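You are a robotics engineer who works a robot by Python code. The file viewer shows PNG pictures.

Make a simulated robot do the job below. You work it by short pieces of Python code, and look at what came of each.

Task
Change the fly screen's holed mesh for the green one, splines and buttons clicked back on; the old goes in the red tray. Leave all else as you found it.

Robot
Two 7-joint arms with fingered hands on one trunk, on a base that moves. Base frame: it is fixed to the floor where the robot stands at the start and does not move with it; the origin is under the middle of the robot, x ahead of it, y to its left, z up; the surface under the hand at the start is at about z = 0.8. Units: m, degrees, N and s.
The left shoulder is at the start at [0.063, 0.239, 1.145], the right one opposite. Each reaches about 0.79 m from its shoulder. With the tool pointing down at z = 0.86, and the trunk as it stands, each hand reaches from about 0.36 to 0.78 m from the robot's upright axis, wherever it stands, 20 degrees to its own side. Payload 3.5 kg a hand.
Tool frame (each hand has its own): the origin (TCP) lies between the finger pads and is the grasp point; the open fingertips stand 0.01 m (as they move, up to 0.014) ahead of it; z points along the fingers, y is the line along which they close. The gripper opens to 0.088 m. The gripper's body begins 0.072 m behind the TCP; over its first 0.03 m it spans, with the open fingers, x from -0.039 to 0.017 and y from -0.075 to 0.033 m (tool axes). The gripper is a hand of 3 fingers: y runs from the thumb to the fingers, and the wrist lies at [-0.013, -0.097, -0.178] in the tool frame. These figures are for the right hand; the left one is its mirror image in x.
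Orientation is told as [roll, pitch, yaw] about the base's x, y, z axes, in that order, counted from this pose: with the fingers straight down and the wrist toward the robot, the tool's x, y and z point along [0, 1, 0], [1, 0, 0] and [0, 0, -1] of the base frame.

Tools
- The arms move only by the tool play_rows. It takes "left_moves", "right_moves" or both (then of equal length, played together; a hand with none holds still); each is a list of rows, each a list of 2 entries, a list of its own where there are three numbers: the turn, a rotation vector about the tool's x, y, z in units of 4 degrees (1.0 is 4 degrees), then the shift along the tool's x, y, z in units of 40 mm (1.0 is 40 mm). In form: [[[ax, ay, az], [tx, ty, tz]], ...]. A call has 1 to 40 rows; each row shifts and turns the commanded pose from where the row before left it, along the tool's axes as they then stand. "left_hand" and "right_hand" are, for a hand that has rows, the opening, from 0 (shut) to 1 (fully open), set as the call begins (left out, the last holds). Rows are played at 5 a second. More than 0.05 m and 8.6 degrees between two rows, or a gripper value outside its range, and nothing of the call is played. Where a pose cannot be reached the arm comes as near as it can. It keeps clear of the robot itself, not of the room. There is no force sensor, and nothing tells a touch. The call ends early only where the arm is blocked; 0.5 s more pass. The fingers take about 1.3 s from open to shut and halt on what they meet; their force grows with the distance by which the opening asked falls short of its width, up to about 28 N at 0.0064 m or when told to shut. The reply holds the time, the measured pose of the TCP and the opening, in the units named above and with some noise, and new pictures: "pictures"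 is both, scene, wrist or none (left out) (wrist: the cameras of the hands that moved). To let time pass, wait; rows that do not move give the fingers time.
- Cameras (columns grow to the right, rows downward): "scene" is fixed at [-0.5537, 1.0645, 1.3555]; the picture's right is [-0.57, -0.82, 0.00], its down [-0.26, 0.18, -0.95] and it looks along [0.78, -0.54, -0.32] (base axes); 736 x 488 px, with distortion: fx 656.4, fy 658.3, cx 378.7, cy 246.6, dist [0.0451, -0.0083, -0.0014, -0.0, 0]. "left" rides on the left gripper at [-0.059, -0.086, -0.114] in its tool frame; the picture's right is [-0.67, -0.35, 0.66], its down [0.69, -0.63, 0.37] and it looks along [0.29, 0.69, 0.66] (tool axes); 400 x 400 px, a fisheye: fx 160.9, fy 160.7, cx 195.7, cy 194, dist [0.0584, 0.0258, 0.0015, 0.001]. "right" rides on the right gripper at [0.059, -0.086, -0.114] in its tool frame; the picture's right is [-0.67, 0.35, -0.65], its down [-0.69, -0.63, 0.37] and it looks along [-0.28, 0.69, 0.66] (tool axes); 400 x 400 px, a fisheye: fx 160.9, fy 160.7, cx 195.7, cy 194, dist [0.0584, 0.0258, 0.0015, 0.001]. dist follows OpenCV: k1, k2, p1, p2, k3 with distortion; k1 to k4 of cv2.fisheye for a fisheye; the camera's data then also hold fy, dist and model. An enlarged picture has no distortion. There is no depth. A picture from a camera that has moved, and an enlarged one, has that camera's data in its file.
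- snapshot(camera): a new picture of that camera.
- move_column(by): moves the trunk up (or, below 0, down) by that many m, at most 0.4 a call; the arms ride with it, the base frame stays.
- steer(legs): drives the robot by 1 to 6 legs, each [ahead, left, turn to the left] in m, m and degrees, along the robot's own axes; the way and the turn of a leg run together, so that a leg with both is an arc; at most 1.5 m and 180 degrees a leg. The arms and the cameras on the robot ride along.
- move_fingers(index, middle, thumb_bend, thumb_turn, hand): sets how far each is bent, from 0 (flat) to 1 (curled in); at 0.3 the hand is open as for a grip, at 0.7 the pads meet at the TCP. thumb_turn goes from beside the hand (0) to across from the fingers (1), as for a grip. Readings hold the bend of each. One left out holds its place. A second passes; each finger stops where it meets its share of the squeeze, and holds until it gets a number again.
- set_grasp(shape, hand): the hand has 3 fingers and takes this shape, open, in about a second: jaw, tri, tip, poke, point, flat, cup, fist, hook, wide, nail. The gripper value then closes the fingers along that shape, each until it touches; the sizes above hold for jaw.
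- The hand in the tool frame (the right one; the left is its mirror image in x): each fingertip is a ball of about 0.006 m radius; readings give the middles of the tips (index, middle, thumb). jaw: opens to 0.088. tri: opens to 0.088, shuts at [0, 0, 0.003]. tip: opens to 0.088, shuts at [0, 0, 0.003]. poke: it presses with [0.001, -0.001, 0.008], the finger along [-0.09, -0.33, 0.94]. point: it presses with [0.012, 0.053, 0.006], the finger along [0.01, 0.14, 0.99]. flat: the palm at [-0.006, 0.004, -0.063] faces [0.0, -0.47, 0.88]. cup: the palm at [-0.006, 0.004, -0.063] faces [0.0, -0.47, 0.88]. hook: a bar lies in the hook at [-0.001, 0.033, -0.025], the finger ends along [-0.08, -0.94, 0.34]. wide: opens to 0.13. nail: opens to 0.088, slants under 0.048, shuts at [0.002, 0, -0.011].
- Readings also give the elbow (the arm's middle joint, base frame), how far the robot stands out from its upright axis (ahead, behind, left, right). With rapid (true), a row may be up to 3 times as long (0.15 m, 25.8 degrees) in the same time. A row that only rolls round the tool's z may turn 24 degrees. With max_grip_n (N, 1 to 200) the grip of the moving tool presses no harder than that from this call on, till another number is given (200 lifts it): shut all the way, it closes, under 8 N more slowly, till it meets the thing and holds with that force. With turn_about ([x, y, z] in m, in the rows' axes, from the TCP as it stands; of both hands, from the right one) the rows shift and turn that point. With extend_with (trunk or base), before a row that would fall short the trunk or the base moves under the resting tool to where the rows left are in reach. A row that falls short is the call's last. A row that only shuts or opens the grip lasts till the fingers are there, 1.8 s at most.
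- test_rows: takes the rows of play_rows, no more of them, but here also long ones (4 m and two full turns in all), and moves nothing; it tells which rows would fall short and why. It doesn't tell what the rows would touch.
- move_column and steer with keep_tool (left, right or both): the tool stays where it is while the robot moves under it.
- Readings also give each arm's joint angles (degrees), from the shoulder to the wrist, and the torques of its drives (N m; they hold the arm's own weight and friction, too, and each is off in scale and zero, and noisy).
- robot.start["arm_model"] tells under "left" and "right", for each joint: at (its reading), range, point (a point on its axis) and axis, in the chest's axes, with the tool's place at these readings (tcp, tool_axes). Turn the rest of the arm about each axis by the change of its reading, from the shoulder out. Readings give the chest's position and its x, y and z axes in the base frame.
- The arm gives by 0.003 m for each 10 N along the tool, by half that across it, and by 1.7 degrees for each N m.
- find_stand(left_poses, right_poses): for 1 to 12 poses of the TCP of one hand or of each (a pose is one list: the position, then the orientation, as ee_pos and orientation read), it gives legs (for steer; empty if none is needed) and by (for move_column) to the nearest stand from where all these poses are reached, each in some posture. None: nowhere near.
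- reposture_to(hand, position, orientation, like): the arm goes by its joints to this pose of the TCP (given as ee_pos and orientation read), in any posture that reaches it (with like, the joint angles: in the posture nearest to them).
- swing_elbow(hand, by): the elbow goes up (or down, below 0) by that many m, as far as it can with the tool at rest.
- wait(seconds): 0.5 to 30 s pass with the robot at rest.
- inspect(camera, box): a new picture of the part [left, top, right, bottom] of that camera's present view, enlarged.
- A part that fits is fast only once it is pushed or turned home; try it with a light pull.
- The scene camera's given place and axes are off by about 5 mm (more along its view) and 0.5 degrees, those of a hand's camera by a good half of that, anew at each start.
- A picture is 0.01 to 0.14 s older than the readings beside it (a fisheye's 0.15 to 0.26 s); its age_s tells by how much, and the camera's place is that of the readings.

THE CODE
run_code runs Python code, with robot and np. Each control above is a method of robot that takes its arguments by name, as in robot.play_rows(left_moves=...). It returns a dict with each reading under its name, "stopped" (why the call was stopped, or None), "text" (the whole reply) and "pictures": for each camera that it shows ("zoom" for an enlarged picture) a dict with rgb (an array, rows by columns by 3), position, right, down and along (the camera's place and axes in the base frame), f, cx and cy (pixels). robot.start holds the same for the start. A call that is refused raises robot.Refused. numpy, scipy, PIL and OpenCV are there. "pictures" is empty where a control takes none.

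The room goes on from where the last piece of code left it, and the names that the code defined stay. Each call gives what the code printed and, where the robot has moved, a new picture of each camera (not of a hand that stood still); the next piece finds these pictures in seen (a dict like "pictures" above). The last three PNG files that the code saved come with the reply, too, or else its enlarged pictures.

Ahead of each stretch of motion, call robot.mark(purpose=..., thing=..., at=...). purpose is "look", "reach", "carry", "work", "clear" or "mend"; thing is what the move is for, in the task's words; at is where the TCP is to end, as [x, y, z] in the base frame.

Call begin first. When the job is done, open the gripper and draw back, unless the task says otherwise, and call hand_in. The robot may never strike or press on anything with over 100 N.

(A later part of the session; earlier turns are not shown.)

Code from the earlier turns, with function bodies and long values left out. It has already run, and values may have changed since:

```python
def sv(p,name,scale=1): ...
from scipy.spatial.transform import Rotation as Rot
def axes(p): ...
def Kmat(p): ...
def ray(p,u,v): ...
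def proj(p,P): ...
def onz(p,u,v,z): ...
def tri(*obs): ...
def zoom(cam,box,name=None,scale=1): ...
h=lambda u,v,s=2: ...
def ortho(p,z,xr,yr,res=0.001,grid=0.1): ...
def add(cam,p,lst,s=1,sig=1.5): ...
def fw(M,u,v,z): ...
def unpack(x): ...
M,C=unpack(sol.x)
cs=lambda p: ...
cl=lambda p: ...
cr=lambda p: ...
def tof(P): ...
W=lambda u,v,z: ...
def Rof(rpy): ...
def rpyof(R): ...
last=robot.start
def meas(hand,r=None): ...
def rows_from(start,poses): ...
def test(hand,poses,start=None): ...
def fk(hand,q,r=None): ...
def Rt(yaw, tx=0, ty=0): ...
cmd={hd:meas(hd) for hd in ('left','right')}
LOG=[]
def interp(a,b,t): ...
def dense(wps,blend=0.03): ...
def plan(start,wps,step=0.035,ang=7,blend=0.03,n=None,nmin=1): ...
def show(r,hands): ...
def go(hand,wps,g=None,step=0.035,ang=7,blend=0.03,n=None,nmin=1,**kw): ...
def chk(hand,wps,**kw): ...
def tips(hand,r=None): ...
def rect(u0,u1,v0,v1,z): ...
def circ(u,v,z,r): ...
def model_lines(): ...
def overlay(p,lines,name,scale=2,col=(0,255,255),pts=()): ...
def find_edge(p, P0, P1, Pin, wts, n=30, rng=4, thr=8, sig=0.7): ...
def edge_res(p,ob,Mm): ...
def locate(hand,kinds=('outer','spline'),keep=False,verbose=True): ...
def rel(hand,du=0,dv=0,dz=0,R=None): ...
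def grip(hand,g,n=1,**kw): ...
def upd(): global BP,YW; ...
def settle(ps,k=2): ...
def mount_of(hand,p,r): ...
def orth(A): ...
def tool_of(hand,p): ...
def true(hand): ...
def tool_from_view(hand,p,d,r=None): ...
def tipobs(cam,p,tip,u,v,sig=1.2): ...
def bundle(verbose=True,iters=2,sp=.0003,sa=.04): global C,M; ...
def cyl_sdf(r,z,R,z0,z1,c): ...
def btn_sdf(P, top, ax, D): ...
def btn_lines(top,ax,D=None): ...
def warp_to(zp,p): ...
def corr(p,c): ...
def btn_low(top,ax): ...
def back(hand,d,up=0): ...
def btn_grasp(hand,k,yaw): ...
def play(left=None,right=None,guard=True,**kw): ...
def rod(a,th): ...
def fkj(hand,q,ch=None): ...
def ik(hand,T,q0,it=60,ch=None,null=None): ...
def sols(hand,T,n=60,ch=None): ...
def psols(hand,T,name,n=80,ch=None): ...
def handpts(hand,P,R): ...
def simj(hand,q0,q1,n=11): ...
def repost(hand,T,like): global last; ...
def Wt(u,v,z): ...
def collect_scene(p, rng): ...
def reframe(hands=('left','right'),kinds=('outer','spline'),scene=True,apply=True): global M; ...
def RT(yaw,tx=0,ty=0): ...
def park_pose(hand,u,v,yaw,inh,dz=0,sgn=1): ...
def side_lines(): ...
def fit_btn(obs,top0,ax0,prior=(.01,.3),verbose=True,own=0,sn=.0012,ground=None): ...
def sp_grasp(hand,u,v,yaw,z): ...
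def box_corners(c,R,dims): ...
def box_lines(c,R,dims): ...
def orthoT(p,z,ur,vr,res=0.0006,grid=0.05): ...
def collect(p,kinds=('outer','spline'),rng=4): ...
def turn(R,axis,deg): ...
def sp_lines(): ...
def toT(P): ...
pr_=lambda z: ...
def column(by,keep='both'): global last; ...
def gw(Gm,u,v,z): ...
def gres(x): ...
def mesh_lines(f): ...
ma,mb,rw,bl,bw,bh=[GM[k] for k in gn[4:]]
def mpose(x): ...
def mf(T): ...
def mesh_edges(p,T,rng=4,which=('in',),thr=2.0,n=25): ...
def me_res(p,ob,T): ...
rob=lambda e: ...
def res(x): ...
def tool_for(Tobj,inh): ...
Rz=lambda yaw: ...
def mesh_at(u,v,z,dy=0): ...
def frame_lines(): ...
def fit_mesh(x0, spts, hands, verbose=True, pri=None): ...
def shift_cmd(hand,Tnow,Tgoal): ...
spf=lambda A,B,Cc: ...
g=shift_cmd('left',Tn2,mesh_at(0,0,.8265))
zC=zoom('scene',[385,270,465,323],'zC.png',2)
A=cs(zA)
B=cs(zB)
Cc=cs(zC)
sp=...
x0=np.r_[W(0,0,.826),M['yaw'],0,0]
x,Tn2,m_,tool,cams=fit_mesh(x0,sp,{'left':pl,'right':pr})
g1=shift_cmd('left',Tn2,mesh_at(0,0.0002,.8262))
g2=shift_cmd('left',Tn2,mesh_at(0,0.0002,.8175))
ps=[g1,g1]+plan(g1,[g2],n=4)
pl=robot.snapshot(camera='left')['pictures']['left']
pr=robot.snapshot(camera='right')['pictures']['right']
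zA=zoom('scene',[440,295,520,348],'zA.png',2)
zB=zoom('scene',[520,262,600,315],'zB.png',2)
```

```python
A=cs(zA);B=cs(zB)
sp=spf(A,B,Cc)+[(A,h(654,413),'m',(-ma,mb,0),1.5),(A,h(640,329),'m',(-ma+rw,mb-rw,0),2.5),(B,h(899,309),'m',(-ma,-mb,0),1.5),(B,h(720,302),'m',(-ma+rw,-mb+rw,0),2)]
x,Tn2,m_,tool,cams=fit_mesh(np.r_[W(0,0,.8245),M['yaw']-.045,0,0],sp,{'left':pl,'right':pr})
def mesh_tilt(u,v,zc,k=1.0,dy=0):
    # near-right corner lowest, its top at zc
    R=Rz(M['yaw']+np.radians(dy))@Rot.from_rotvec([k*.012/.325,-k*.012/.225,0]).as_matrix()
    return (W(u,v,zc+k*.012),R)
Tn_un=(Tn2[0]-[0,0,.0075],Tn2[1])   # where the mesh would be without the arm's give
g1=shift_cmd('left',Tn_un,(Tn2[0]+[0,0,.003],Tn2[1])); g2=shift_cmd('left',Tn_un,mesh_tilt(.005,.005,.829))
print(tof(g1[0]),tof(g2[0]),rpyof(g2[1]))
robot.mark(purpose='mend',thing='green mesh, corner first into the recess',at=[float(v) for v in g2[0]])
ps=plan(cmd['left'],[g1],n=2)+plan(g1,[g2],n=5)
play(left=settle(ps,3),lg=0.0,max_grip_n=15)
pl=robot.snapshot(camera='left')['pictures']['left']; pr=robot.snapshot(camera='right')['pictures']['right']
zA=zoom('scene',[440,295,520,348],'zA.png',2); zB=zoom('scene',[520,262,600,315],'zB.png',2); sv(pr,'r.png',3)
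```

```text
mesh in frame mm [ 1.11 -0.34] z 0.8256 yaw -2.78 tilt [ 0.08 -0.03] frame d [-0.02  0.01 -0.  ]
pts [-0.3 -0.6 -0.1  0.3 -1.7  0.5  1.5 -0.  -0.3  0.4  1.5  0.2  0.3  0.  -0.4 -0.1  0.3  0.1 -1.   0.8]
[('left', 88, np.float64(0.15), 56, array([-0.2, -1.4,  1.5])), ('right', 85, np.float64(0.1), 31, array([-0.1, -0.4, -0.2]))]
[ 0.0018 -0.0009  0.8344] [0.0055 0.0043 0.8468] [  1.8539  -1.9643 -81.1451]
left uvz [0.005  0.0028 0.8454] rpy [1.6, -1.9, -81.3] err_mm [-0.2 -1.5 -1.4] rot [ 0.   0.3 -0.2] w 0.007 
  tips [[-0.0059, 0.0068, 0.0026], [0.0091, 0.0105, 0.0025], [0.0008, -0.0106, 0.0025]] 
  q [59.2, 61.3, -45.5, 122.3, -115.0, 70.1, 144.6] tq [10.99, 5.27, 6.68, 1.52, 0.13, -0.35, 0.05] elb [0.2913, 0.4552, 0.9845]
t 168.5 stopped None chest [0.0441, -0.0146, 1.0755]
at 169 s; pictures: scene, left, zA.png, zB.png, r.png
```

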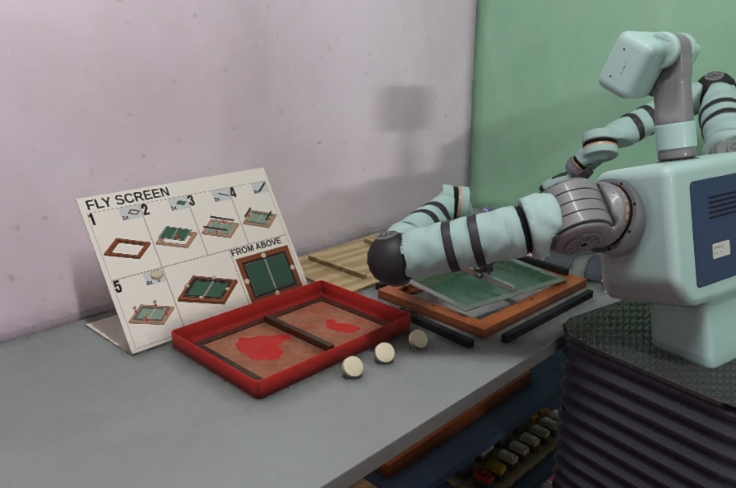

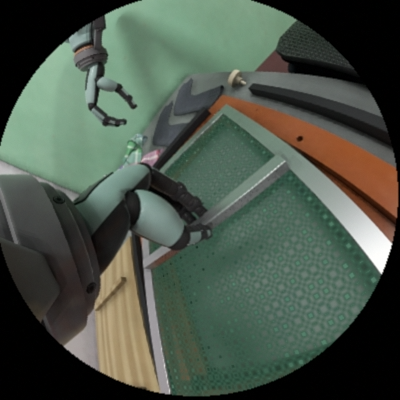

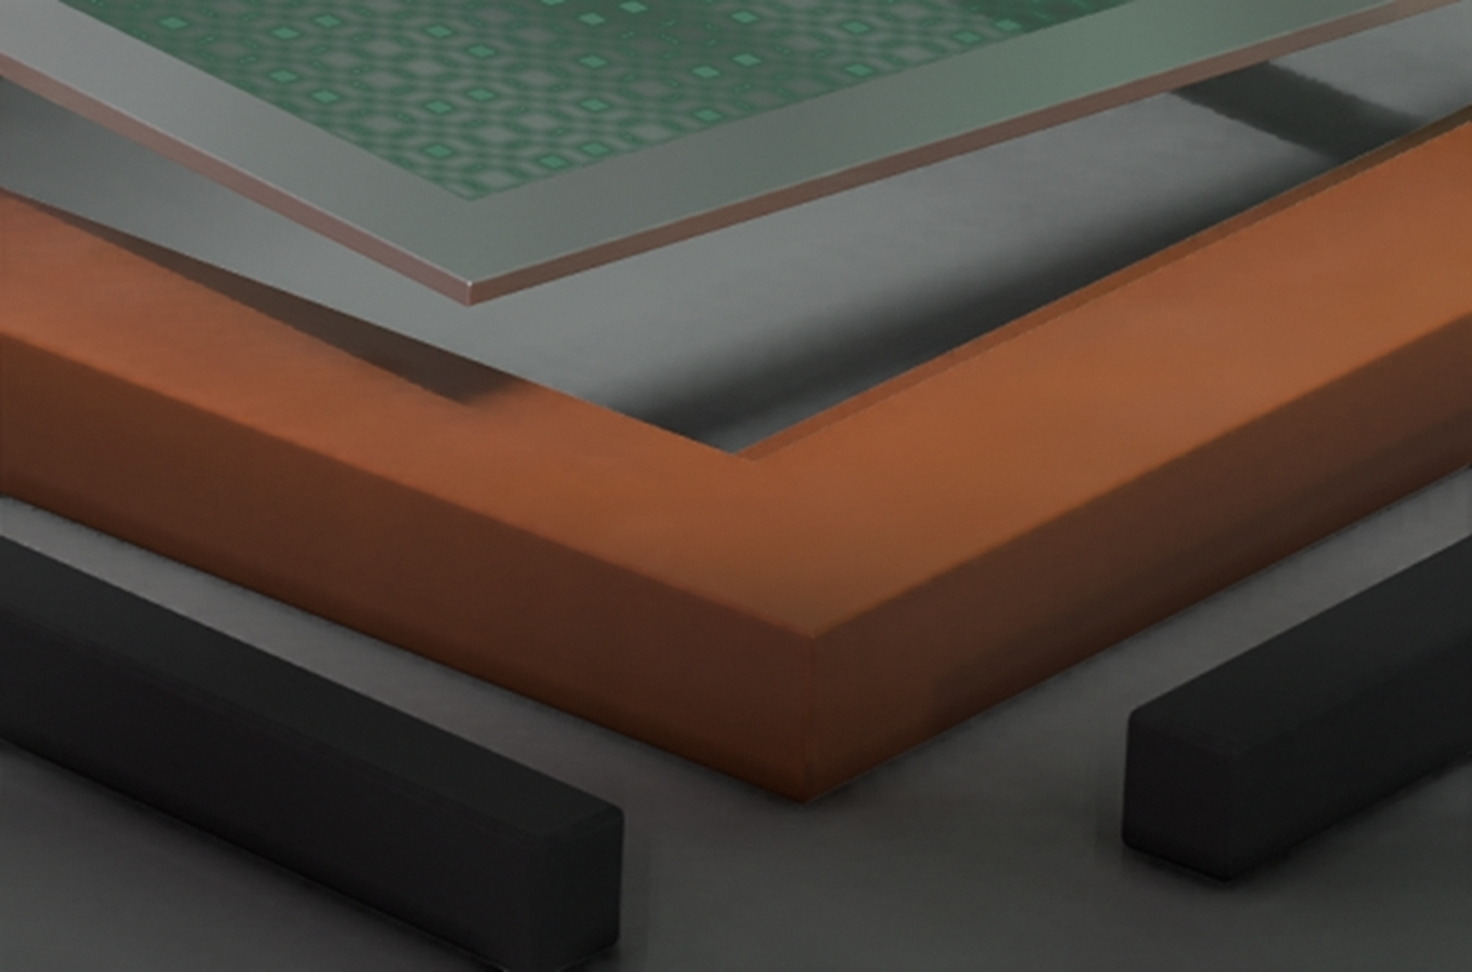

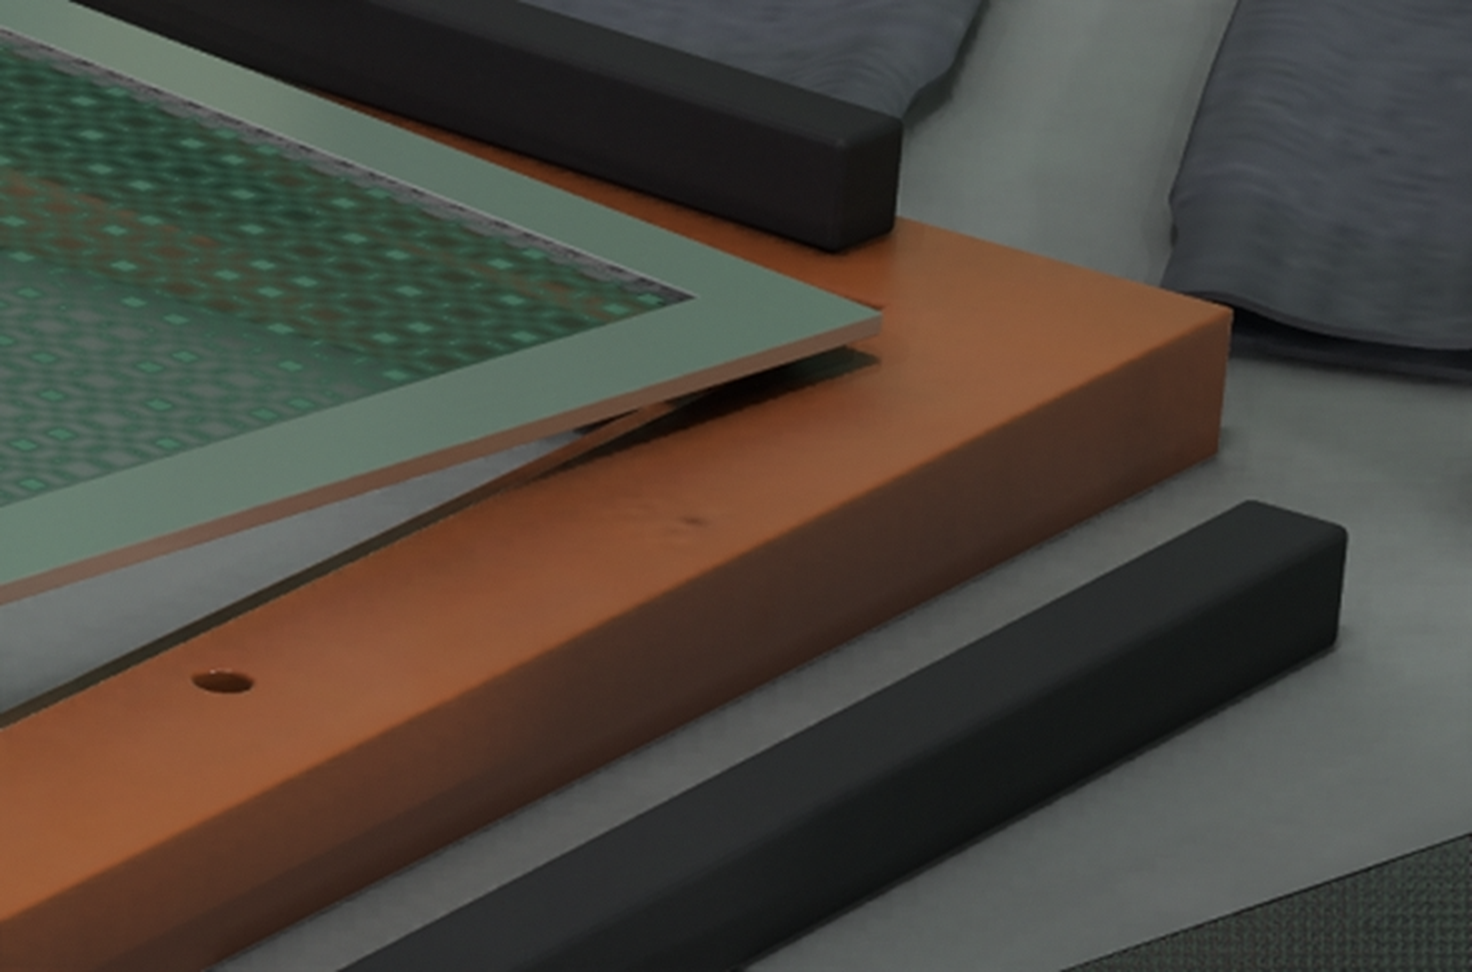

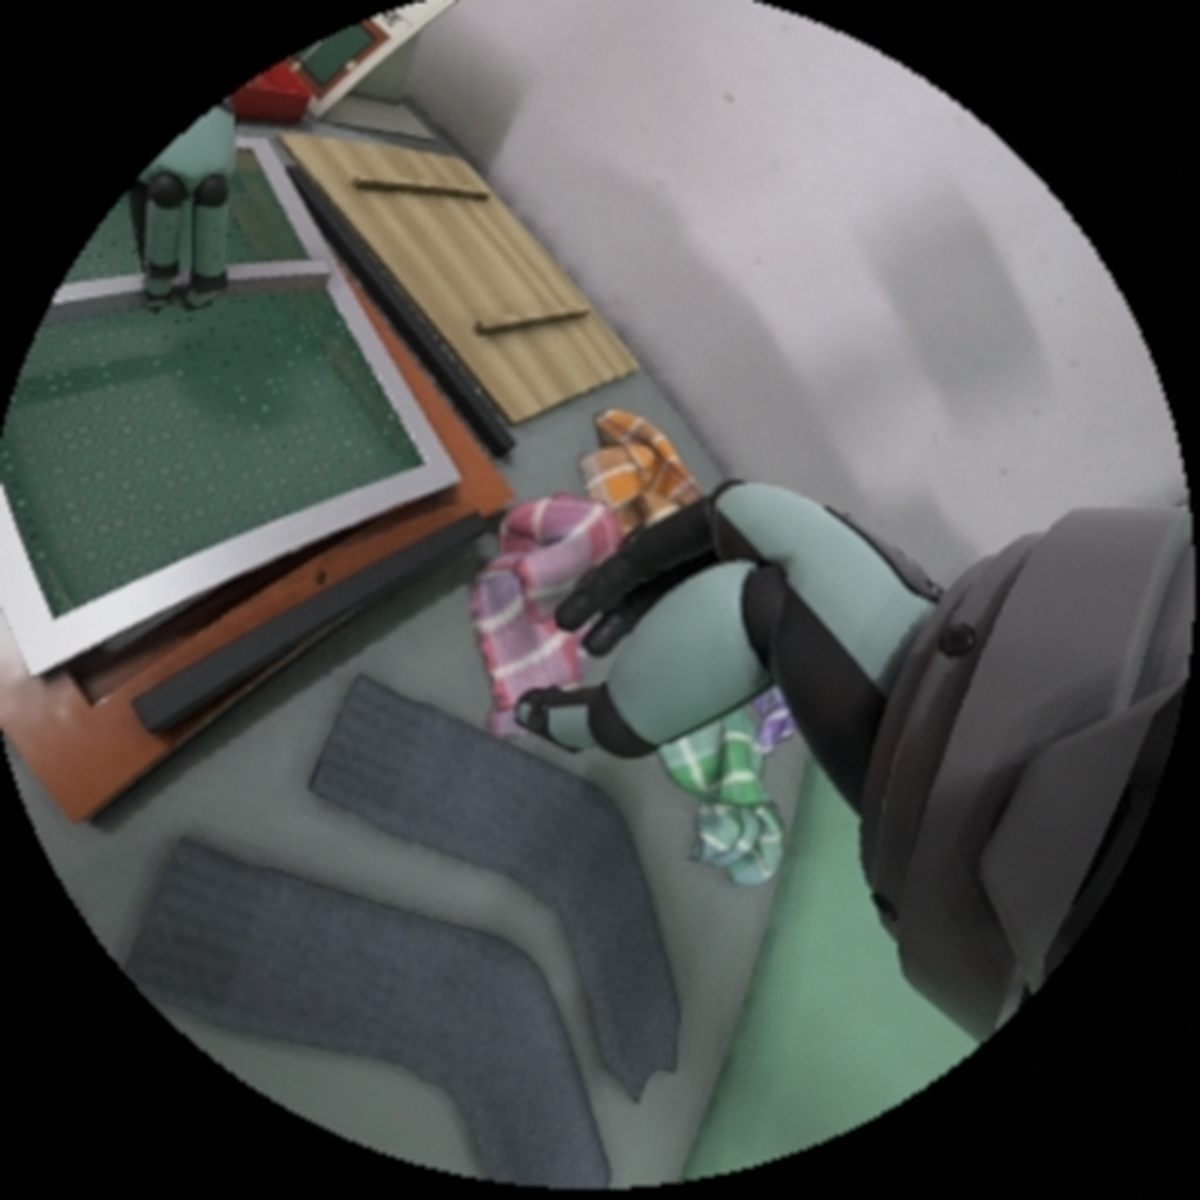

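```python
A=cs(zA);B=cs(zB)
sp=spf(A,B,Cc)+[(A,h(470,284),'m',(-ma,mb,0),1.5),(A,h(469,201),'m',(-ma+rw,mb-rw,0),2.5),(B,h(882,315),'m',(-ma,-mb,0),1.5),(B,h(698,297),'m',(-ma+rw,-mb+rw,0),2)]
x,Tn2,m_,tool,cams=fit_mesh(np.r_[W(0.005,0.005,.841),M['yaw']-.11,.037,-.053],sp,{'left':pl,'right':pr})
overlay(cams[0],mesh_lines(mf(Tn2))+frame_lines(),'o2.png',3); overlay(cams[1],mesh_lines(mf(Tn2))+frame_lines(),'o3.png',3)
for nm,P in dict(NR=(-ma,-mb,0),FR=(ma,-mb,0),NL=(-ma,mb,0),FL=(ma,mb,0)).items(): print(nm,tof(mf(Tn2)(*P)))
for uv in [(133,707),(155,732),(477,512),(490,523)]: print(tof(onz(cams[1],*h(*uv,3),.838)))
pl2=robot.snapshot(camera='left')['pictures']['left']; print(np.abs(pl2['rgb'].astype(int)-pl['rgb']).mean())
print([(r['time'],r['left_fingertips'],r.get('left_finger bends')) for r in LOG[-2:]]); print([k for k in last.keys() if 'left' in k])
```

```text
mesh in frame mm [5.84 5.19] z 0.8388 yaw -6.61 tilt [ 1.72 -2.15] frame d [ 0.05 -0.09 -0.02]
pts [-0.4 -0.8 -0.2  0.1 -1.6  0.5  1.5 -0.1 -0.3  0.3  1.5  0.   0.1  0.   0.2  0.   0.1  0.2 -0.6  0.5]
[('left', 90, np.float64(0.11), 29, array([ 0.7, -1.9,  0.4])), ('right', 81, np.float64(0.08), 17, array([ 0.7, -1.6,  0.2]))]
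NR [-0.1245 -0.1433  0.8297]
FR [ 0.0989 -0.1694  0.8381]
NL [-0.0872  0.1796  0.8394]
FL [0.1362 0.1535 0.8479]
[-0.1006 -0.1765  0.838 ]
[-0.0998 -0.1886  0.838 ]
[ 0.0931 -0.1911  0.838 ]
[ 0.096  -0.2006  0.838 ]
7.776214583333333
[(166.4, [[-0.0047, 0.0081, 0.0042], [0.0075, 0.0092, 0.0032], [0.0003, -0.0099, 0.0017]], None), (168.5, [[-0.0059, 0.0068, 0.0026], [0.0091, 0.0105, 0.0025], [0.0008, -0.0106, 0.0025]], None)]
['left_ee_pos', 'left_orientation', 'left_width', 'left_shape', 'left_bend', 'left_fingertips', 'left_joint angles', 'left_joint torques', 'left_elbow', "left joints allow a turn about the tool's z of", 'trunk travel left (down, up)']
at 169 s; pictures: o2.png, o3.png
```

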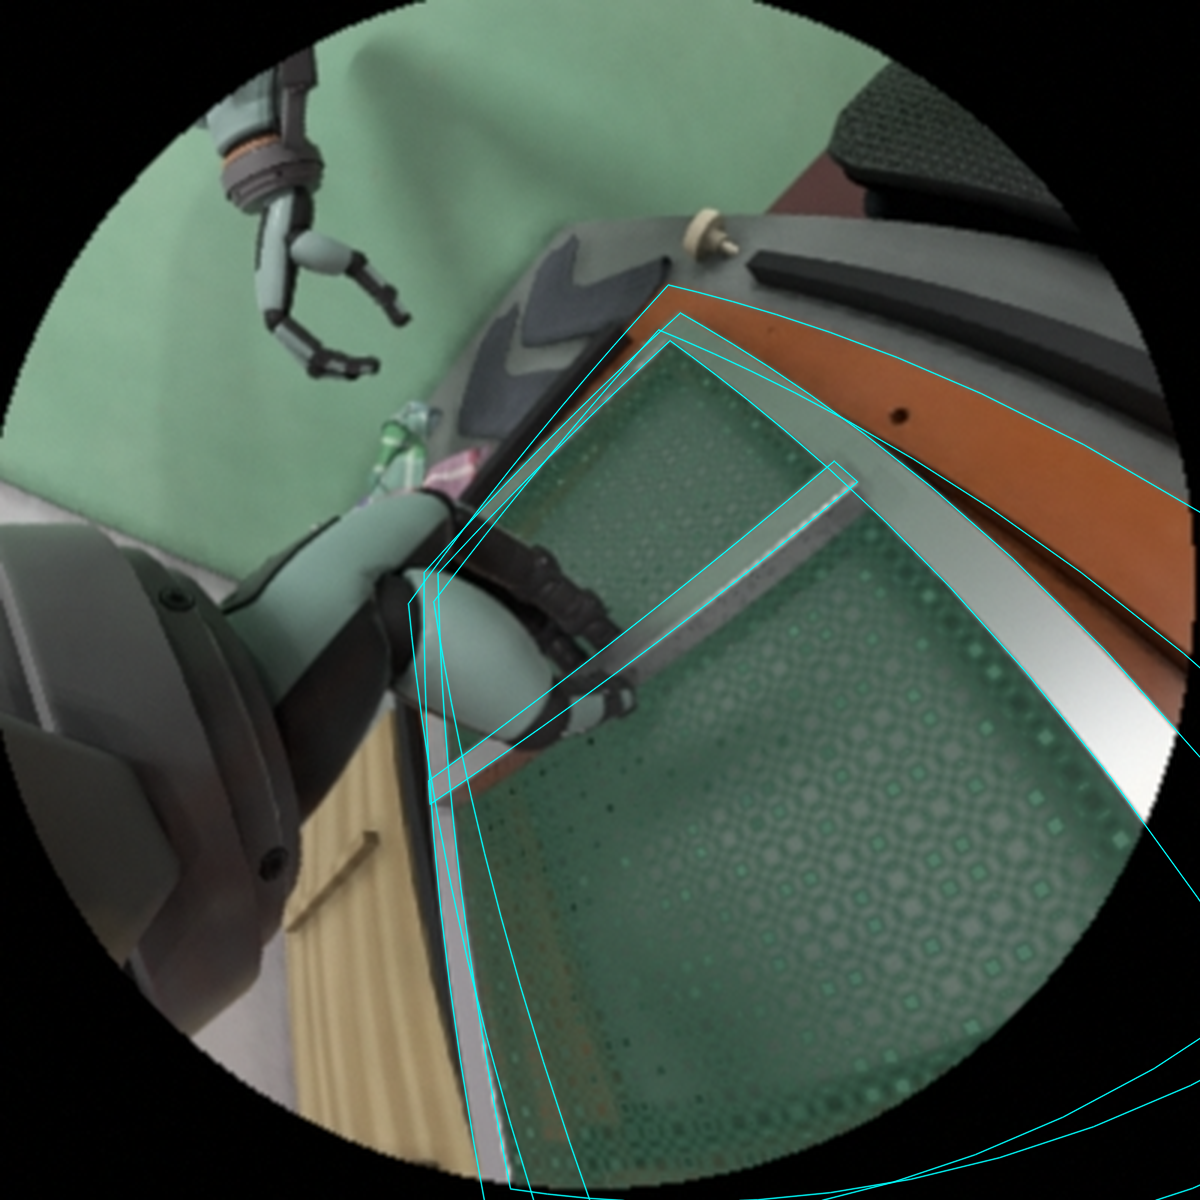

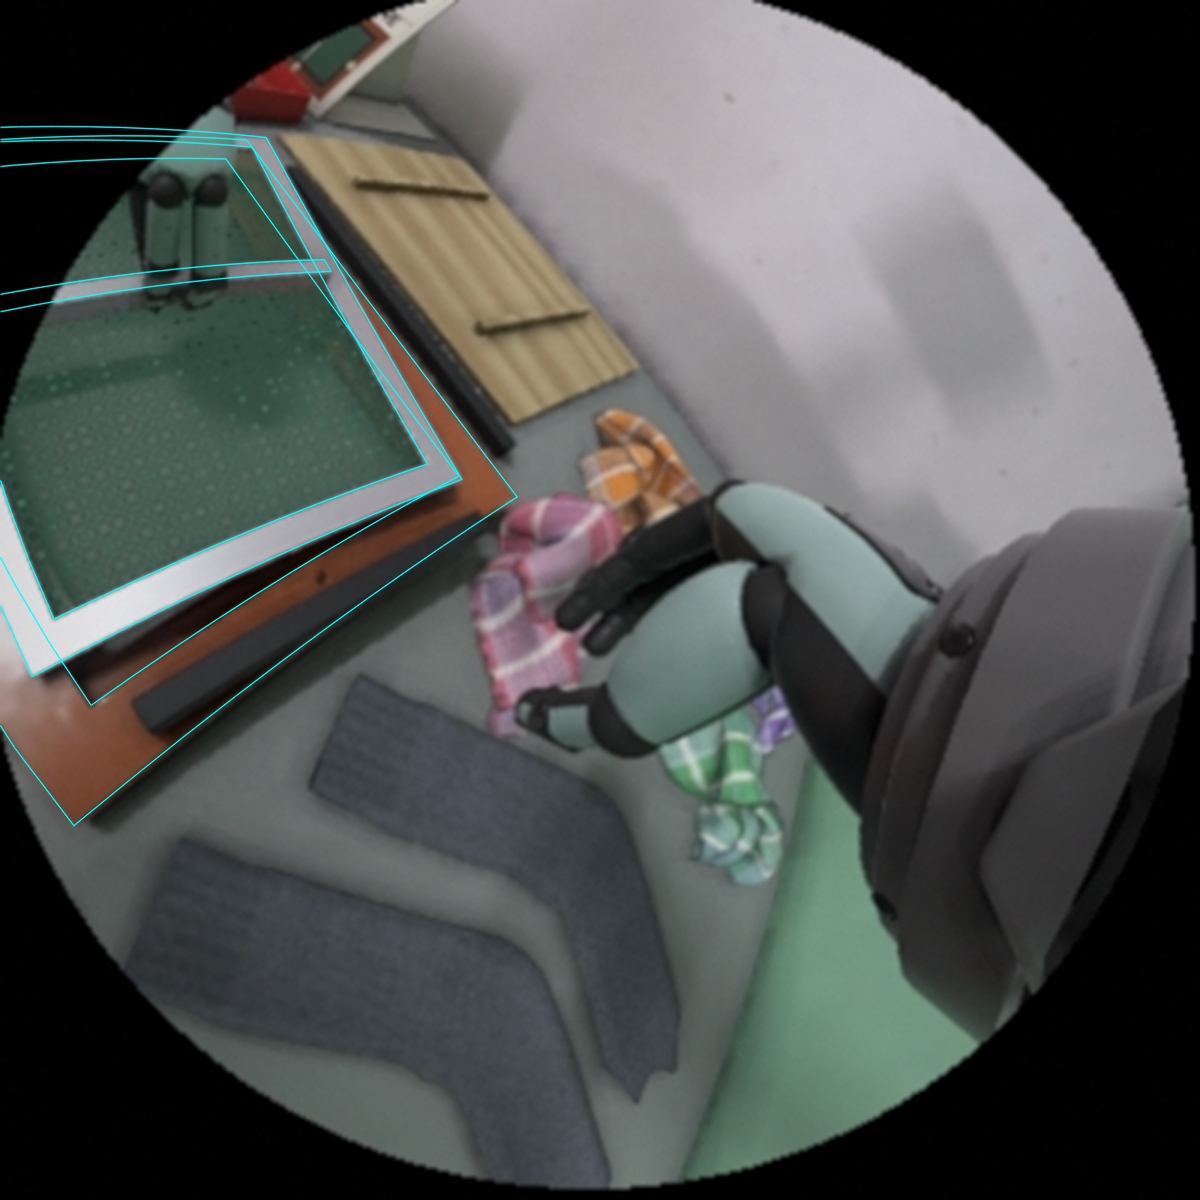

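```python
def quick(x0,sp=()):
    pl=robot.snapshot(camera='left')['pictures']['left']; pr=robot.snapshot(camera='right')['pictures']['right']
    return fit_mesh(x0,list(sp),{'left':pl,'right':pr}),pl,pr
for i in range(3):
    (x,Tq,m_,tool,cams),pl,pr=quick(x,spf(A,B,Cc))
print([(r['time'],r['left_bend']) for r in LOG[-8:]])
zA=zoom('scene',[440,295,520,348],'zA.png',1)
```

```text
mesh in frame mm [5.29 5.5 ] z 0.8379 yaw -6.6 tilt [ 1.67 -2.76] frame d [ 0.06 -0.08 -0.01]
pts [-0.4 -0.8 -0.2  0.1 -1.6  0.5  1.5 -0.1 -0.4  0.3  1.5  0. ]
[('left', 90, np.float64(0.1), 28, array([ 1.2, -1.5, -0. ])), ('right', 81, np.float64(0.1), 17, array([ 0.7, -1.4, -0.1]))]
mesh in frame mm [5.28 5.52] z 0.8379 yaw -6.62 tilt [ 1.67 -2.78] frame d [ 0.06 -0.09 -0.01]
pts [-0.4 -0.8 -0.2  0.1 -1.6  0.5  1.5 -0.1 -0.4  0.3  1.5  0. ]
[('left', 90, np.float64(0.1), 28, array([ 1.2, -1.4, -0.1])), ('right', 81, np.float64(0.08), 17, array([ 0.7, -1.4, -0.1]))]
mesh in frame mm [5.27 5.55] z 0.8379 yaw -6.61 tilt [ 1.65 -2.79] frame d [ 0.06 -0.09 -0.01]
pts [-0.4 -0.8 -0.2  0.1 -1.6  0.5  1.5 -0.1 -0.4  0.3  1.5  0. ]
[('left', 90, np.float64(0.1), 28, array([ 1.2, -1.5, -0.1])), ('right', 81, np.float64(0.1), 17, array([ 0.7, -1.4, -0.1]))]
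[(155.3, [0.57, 0.57, 0.55, 1.0]), (157.2, [0.68, 0.68, 0.66, 1.0]), (159.0, [0.68, 0.68, 0.65, 1.0]), (162.1, [0.68, 0.68, 0.65, 1.0]), (163.2, [0.67, 0.69, 0.65, 1.0]), (164.7, [0.67, 0.69, 0.65, 1.0]), (166.4, [0.67, 0.68, 0.65, 1.0]), (168.5, [0.68, 0.67, 0.65, 1.0])]
at 169 s; pictures: zA.png
```

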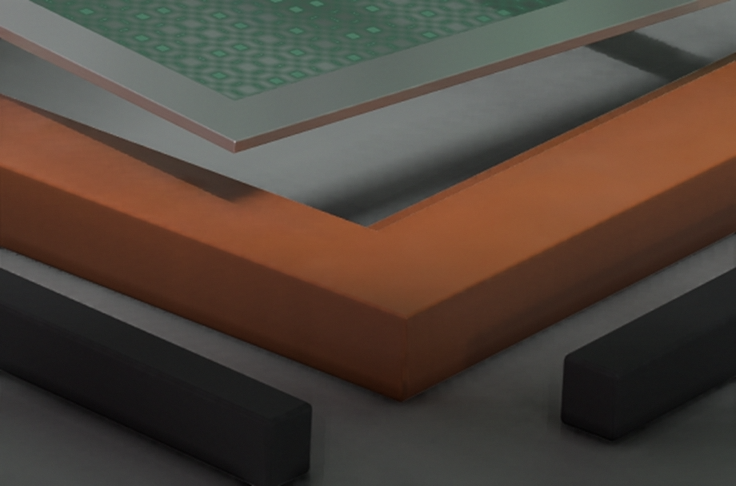

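```python
g=shift_cmd('left',Tn2,mesh_tilt(.006,.006,.828))
print(tof(g[0]),rpyof(g[1]))
ps=[interp(cmd['left'],g,s) for s in (.06,.2,.4,.6,.8,.94,1)]
play(left=settle(ps,3))
(x,Tq,m_,tool,cams),pl,pr=quick(np.r_[W(0.006,0.006,.84),M['yaw'],.037,-.053],spf(A,B,Cc))
zA=zoom('scene',[440,295,520,348],'zA.png',2); zB=zoom('scene',[520,262,600,315],'zB.png',2); overlay(cams[1],mesh_lines(mf(Tq))+frame_lines(),'o3.png',3)
```

```text
[0.0056 0.0051 0.848 ] [  2.7934  -1.6698 -74.5552]
left uvz [0.0057 0.0045 0.8472] rpy [2.7, -1.8, -74.7] err_mm [ 0.2 -0.6 -0.8] rot [-0.2  0.1 -0.1] w 0.0065 
  tips [[-0.0065, 0.0075, 0.0041], [0.0087, 0.0084, 0.0025], [-0.0007, -0.0118, 0.0018]] 
  q [58.0, 61.9, -44.7, 125.8, -122.4, 69.7, 155.0] tq [10.33, 6.05, 6.53, 1.27, 0.07, -0.39, 0.08] elb [0.2887, 0.4559, 0.9812]
t 170.6 stopped None chest [0.044, -0.0146, 1.0755]
mesh in frame mm [4.3  7.29] z 0.8397 yaw 7.71 tilt [ 1.05 -4.36] frame d [ 0.01 -0.03 -0.01]
pts [-0.4 -0.7 -0.2  0.2 -1.6  0.5  1.5 -0.1 -0.3  0.4  1.5  0.1]
[('left', 88, np.float64(0.13), 24, array([ 1.2, -0.6,  1.1])), ('right', 83, np.float64(0.06), 16, array([ 0.8, -1.4, -0.9]))]
at 171 s; pictures: scene, left, zA.png, zB.png, o3.png
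```

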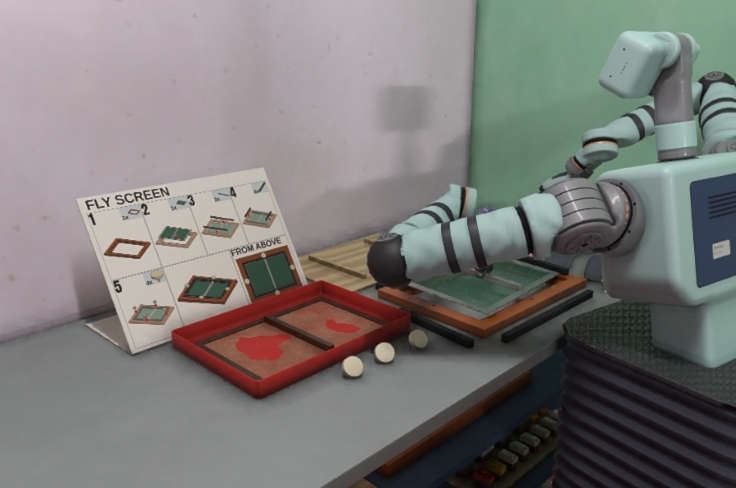

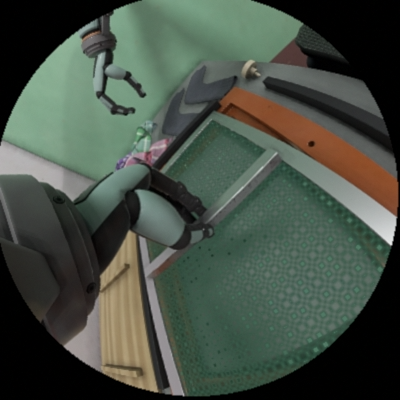

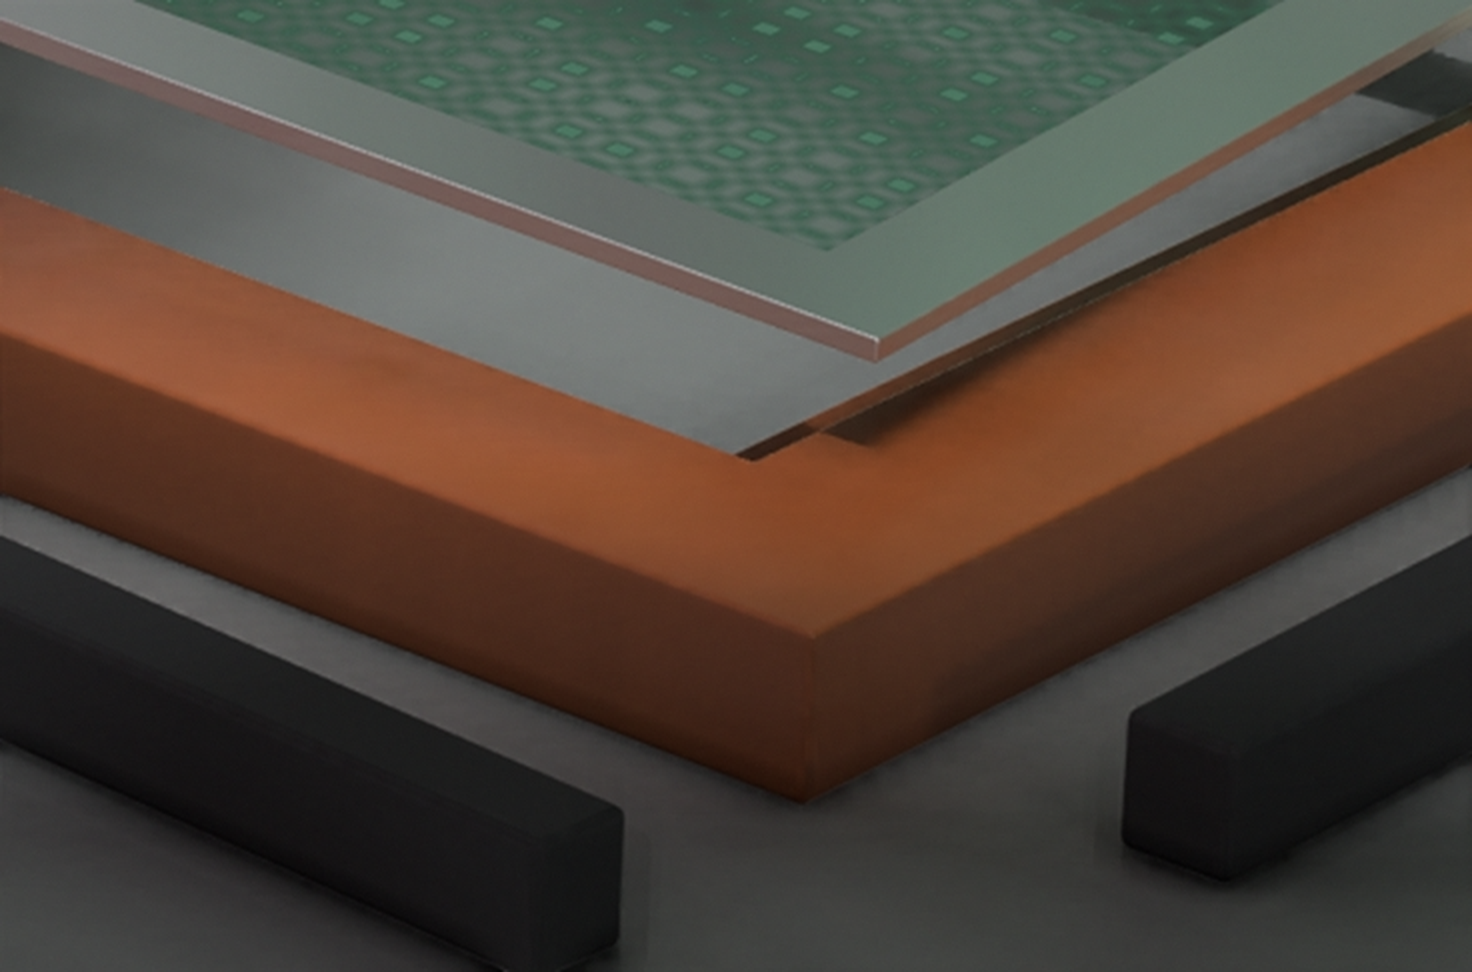

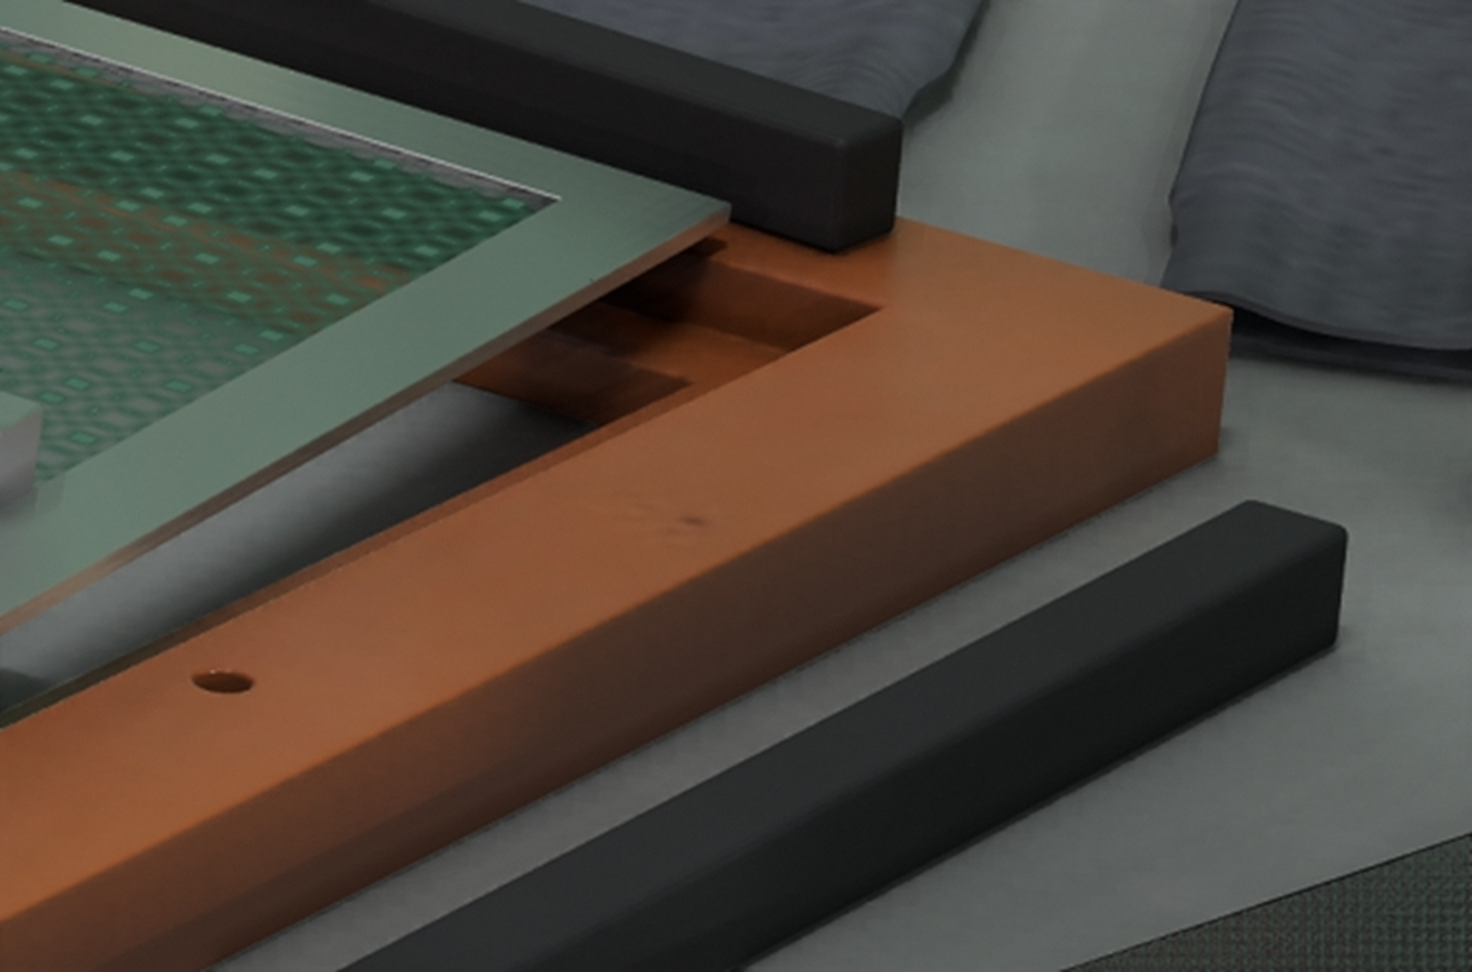

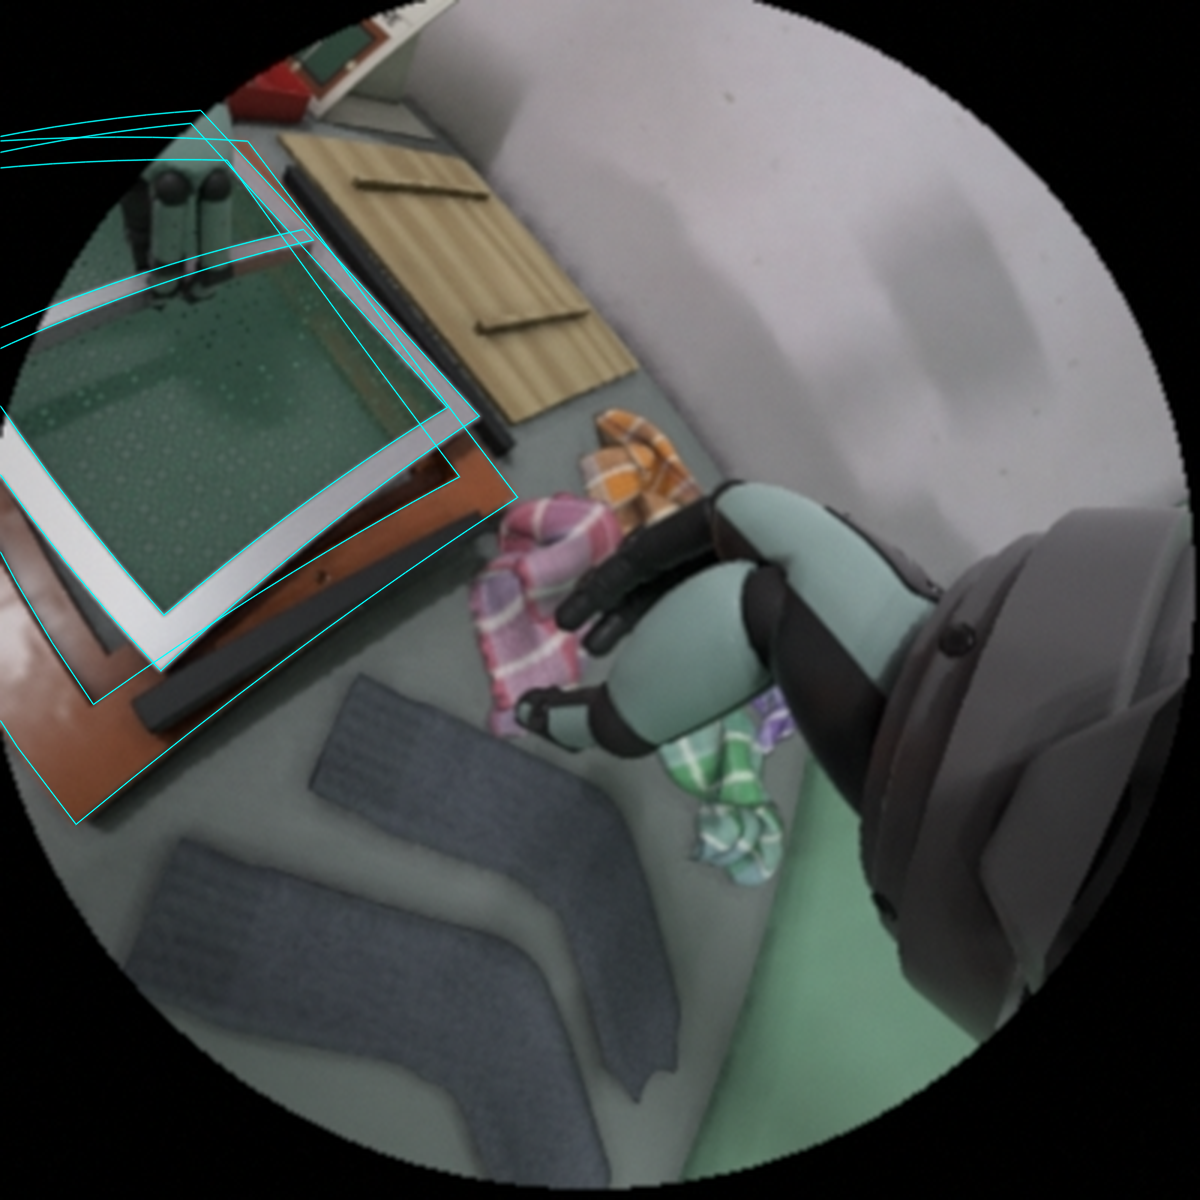

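```python
A=cs(zA);B=cs(zB)
sp=spf(A,B,Cc)+[(A,h(877,339),'m',(-ma,mb,0),1.5),(A,h(828,252),'m',(-ma+rw,mb-rw,0),2.5),(B,h(730,205),'m',(-ma,-mb,0),1.5),(B,h(561,199),'m',(-ma+rw,-mb+rw,0),2)]
x,Tn2,m_,tool,cams=fit_mesh(x,sp,{'left':pl,'right':pr})
def corners(T):
    for nm,P in dict(NR=(-ma,-mb,0),FR=(ma,-mb,0),NL=(-ma,mb,0),FL=(ma,mb,0)).items(): print(nm,tof(mf(T)(*P)))
corners(Tn2)
g1=shift_cmd('left',Tn2,mesh_tilt(.018,.016,.828,1,3.5)); g2=shift_cmd('left',Tn2,mesh_tilt(.018,.016,.8175,1,3.5))
print(tof(g1[0]),rpyof(g1[1]))
ps=[interp(cmd['left'],g1,s) for s in (.1,.35,.65,.9,1)]+plan(g1,[g2],n=3)
play(left=settle(ps,2))
(x,Tq,m_,tool,cams),pl,pr=quick(np.r_[W(0.018,0.016,.83),M['yaw']+.03,.037,-.053],spf(A,B,Cc)); corners(Tq)
zA=zoom('scene',[440,295,520,348],'zA.png',2); zB=zoom('scene',[520,262,600,315],'zB.png',2); overlay(cams[1],mesh_lines(mf(Tq))+frame_lines(),'o3.png',3)
```

```text
mesh in frame mm [6.3  4.84] z 0.8395 yaw 6.09 tilt [ 1.45 -3.65] frame d [-0.08 -0.01 -0.02]
pts [-0.4 -0.6 -0.2  0.3 -1.4  0.7  1.7  0.1 -0.3  0.5  1.5  0.2  0.7  0.4 -0.2 -0.1 -0.6 -0.5 -1.1 -0. ]
[('left', 73, np.float64(0.51), 24, array([ 0.6, -0.5,  0.2])), ('right', 84, np.float64(0.65), 15, array([ 0.8,  0.4, -0.6]))]
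NR [-0.0882 -0.1685  0.8282]
FR [ 0.1352 -0.145   0.8425]
NL [-0.1228  0.1547  0.8364]
FL [0.1006 0.1782 0.8508]
[0.0174 0.0162 0.8485] [  2.2025  -1.0061 -77.0804]
left uvz [0.0182 0.0151 0.8382] rpy [2.0, -1.0, -77.0] err_mm [ 0.9 -0.9  0.2] rot [-0.   0.2  0.1] w 0.0067 
  tips [[-0.0056, 0.0095, 0.0042], [0.0097, 0.0091, 0.0016], [-0.0016, -0.0095, 0.0021]] 
  q [57.5, 62.4, -44.9, 121.8, -117.6, 69.3, 147.3] tq [10.87, 6.41, 6.42, 1.68, 0.06, -0.3, 0.09] elb [0.2848, 0.4603, 0.9818]
t 172.7 stopped None chest [0.044, -0.0145, 1.0755]
mesh in frame mm [11.32 13.84] z 0.8162 yaw 6.1 tilt [ -5.24 -13.11] frame d [-0.02  0.05  0.  ]
pts [-0.3 -0.6 -0.1  0.3 -1.8  0.5  1.4 -0.  -0.4  0.4  1.5  0.2]
[('left', 26, np.float64(0.34), 54, array([ 0.9, -1.3,  0.3])), ('right', 48, np.float64(0.48), 20, array([ 1.1, -1. , -0.2]))]
NR [-0.082  -0.1601  0.8054]
FR [ 0.1357 -0.1344  0.8564]
NL [-0.1131  0.1622  0.776 ]
FL [0.1046 0.1879 0.827 ]
at 173 s; pictures: scene, left, zA.png, zB.png, o3.png
```

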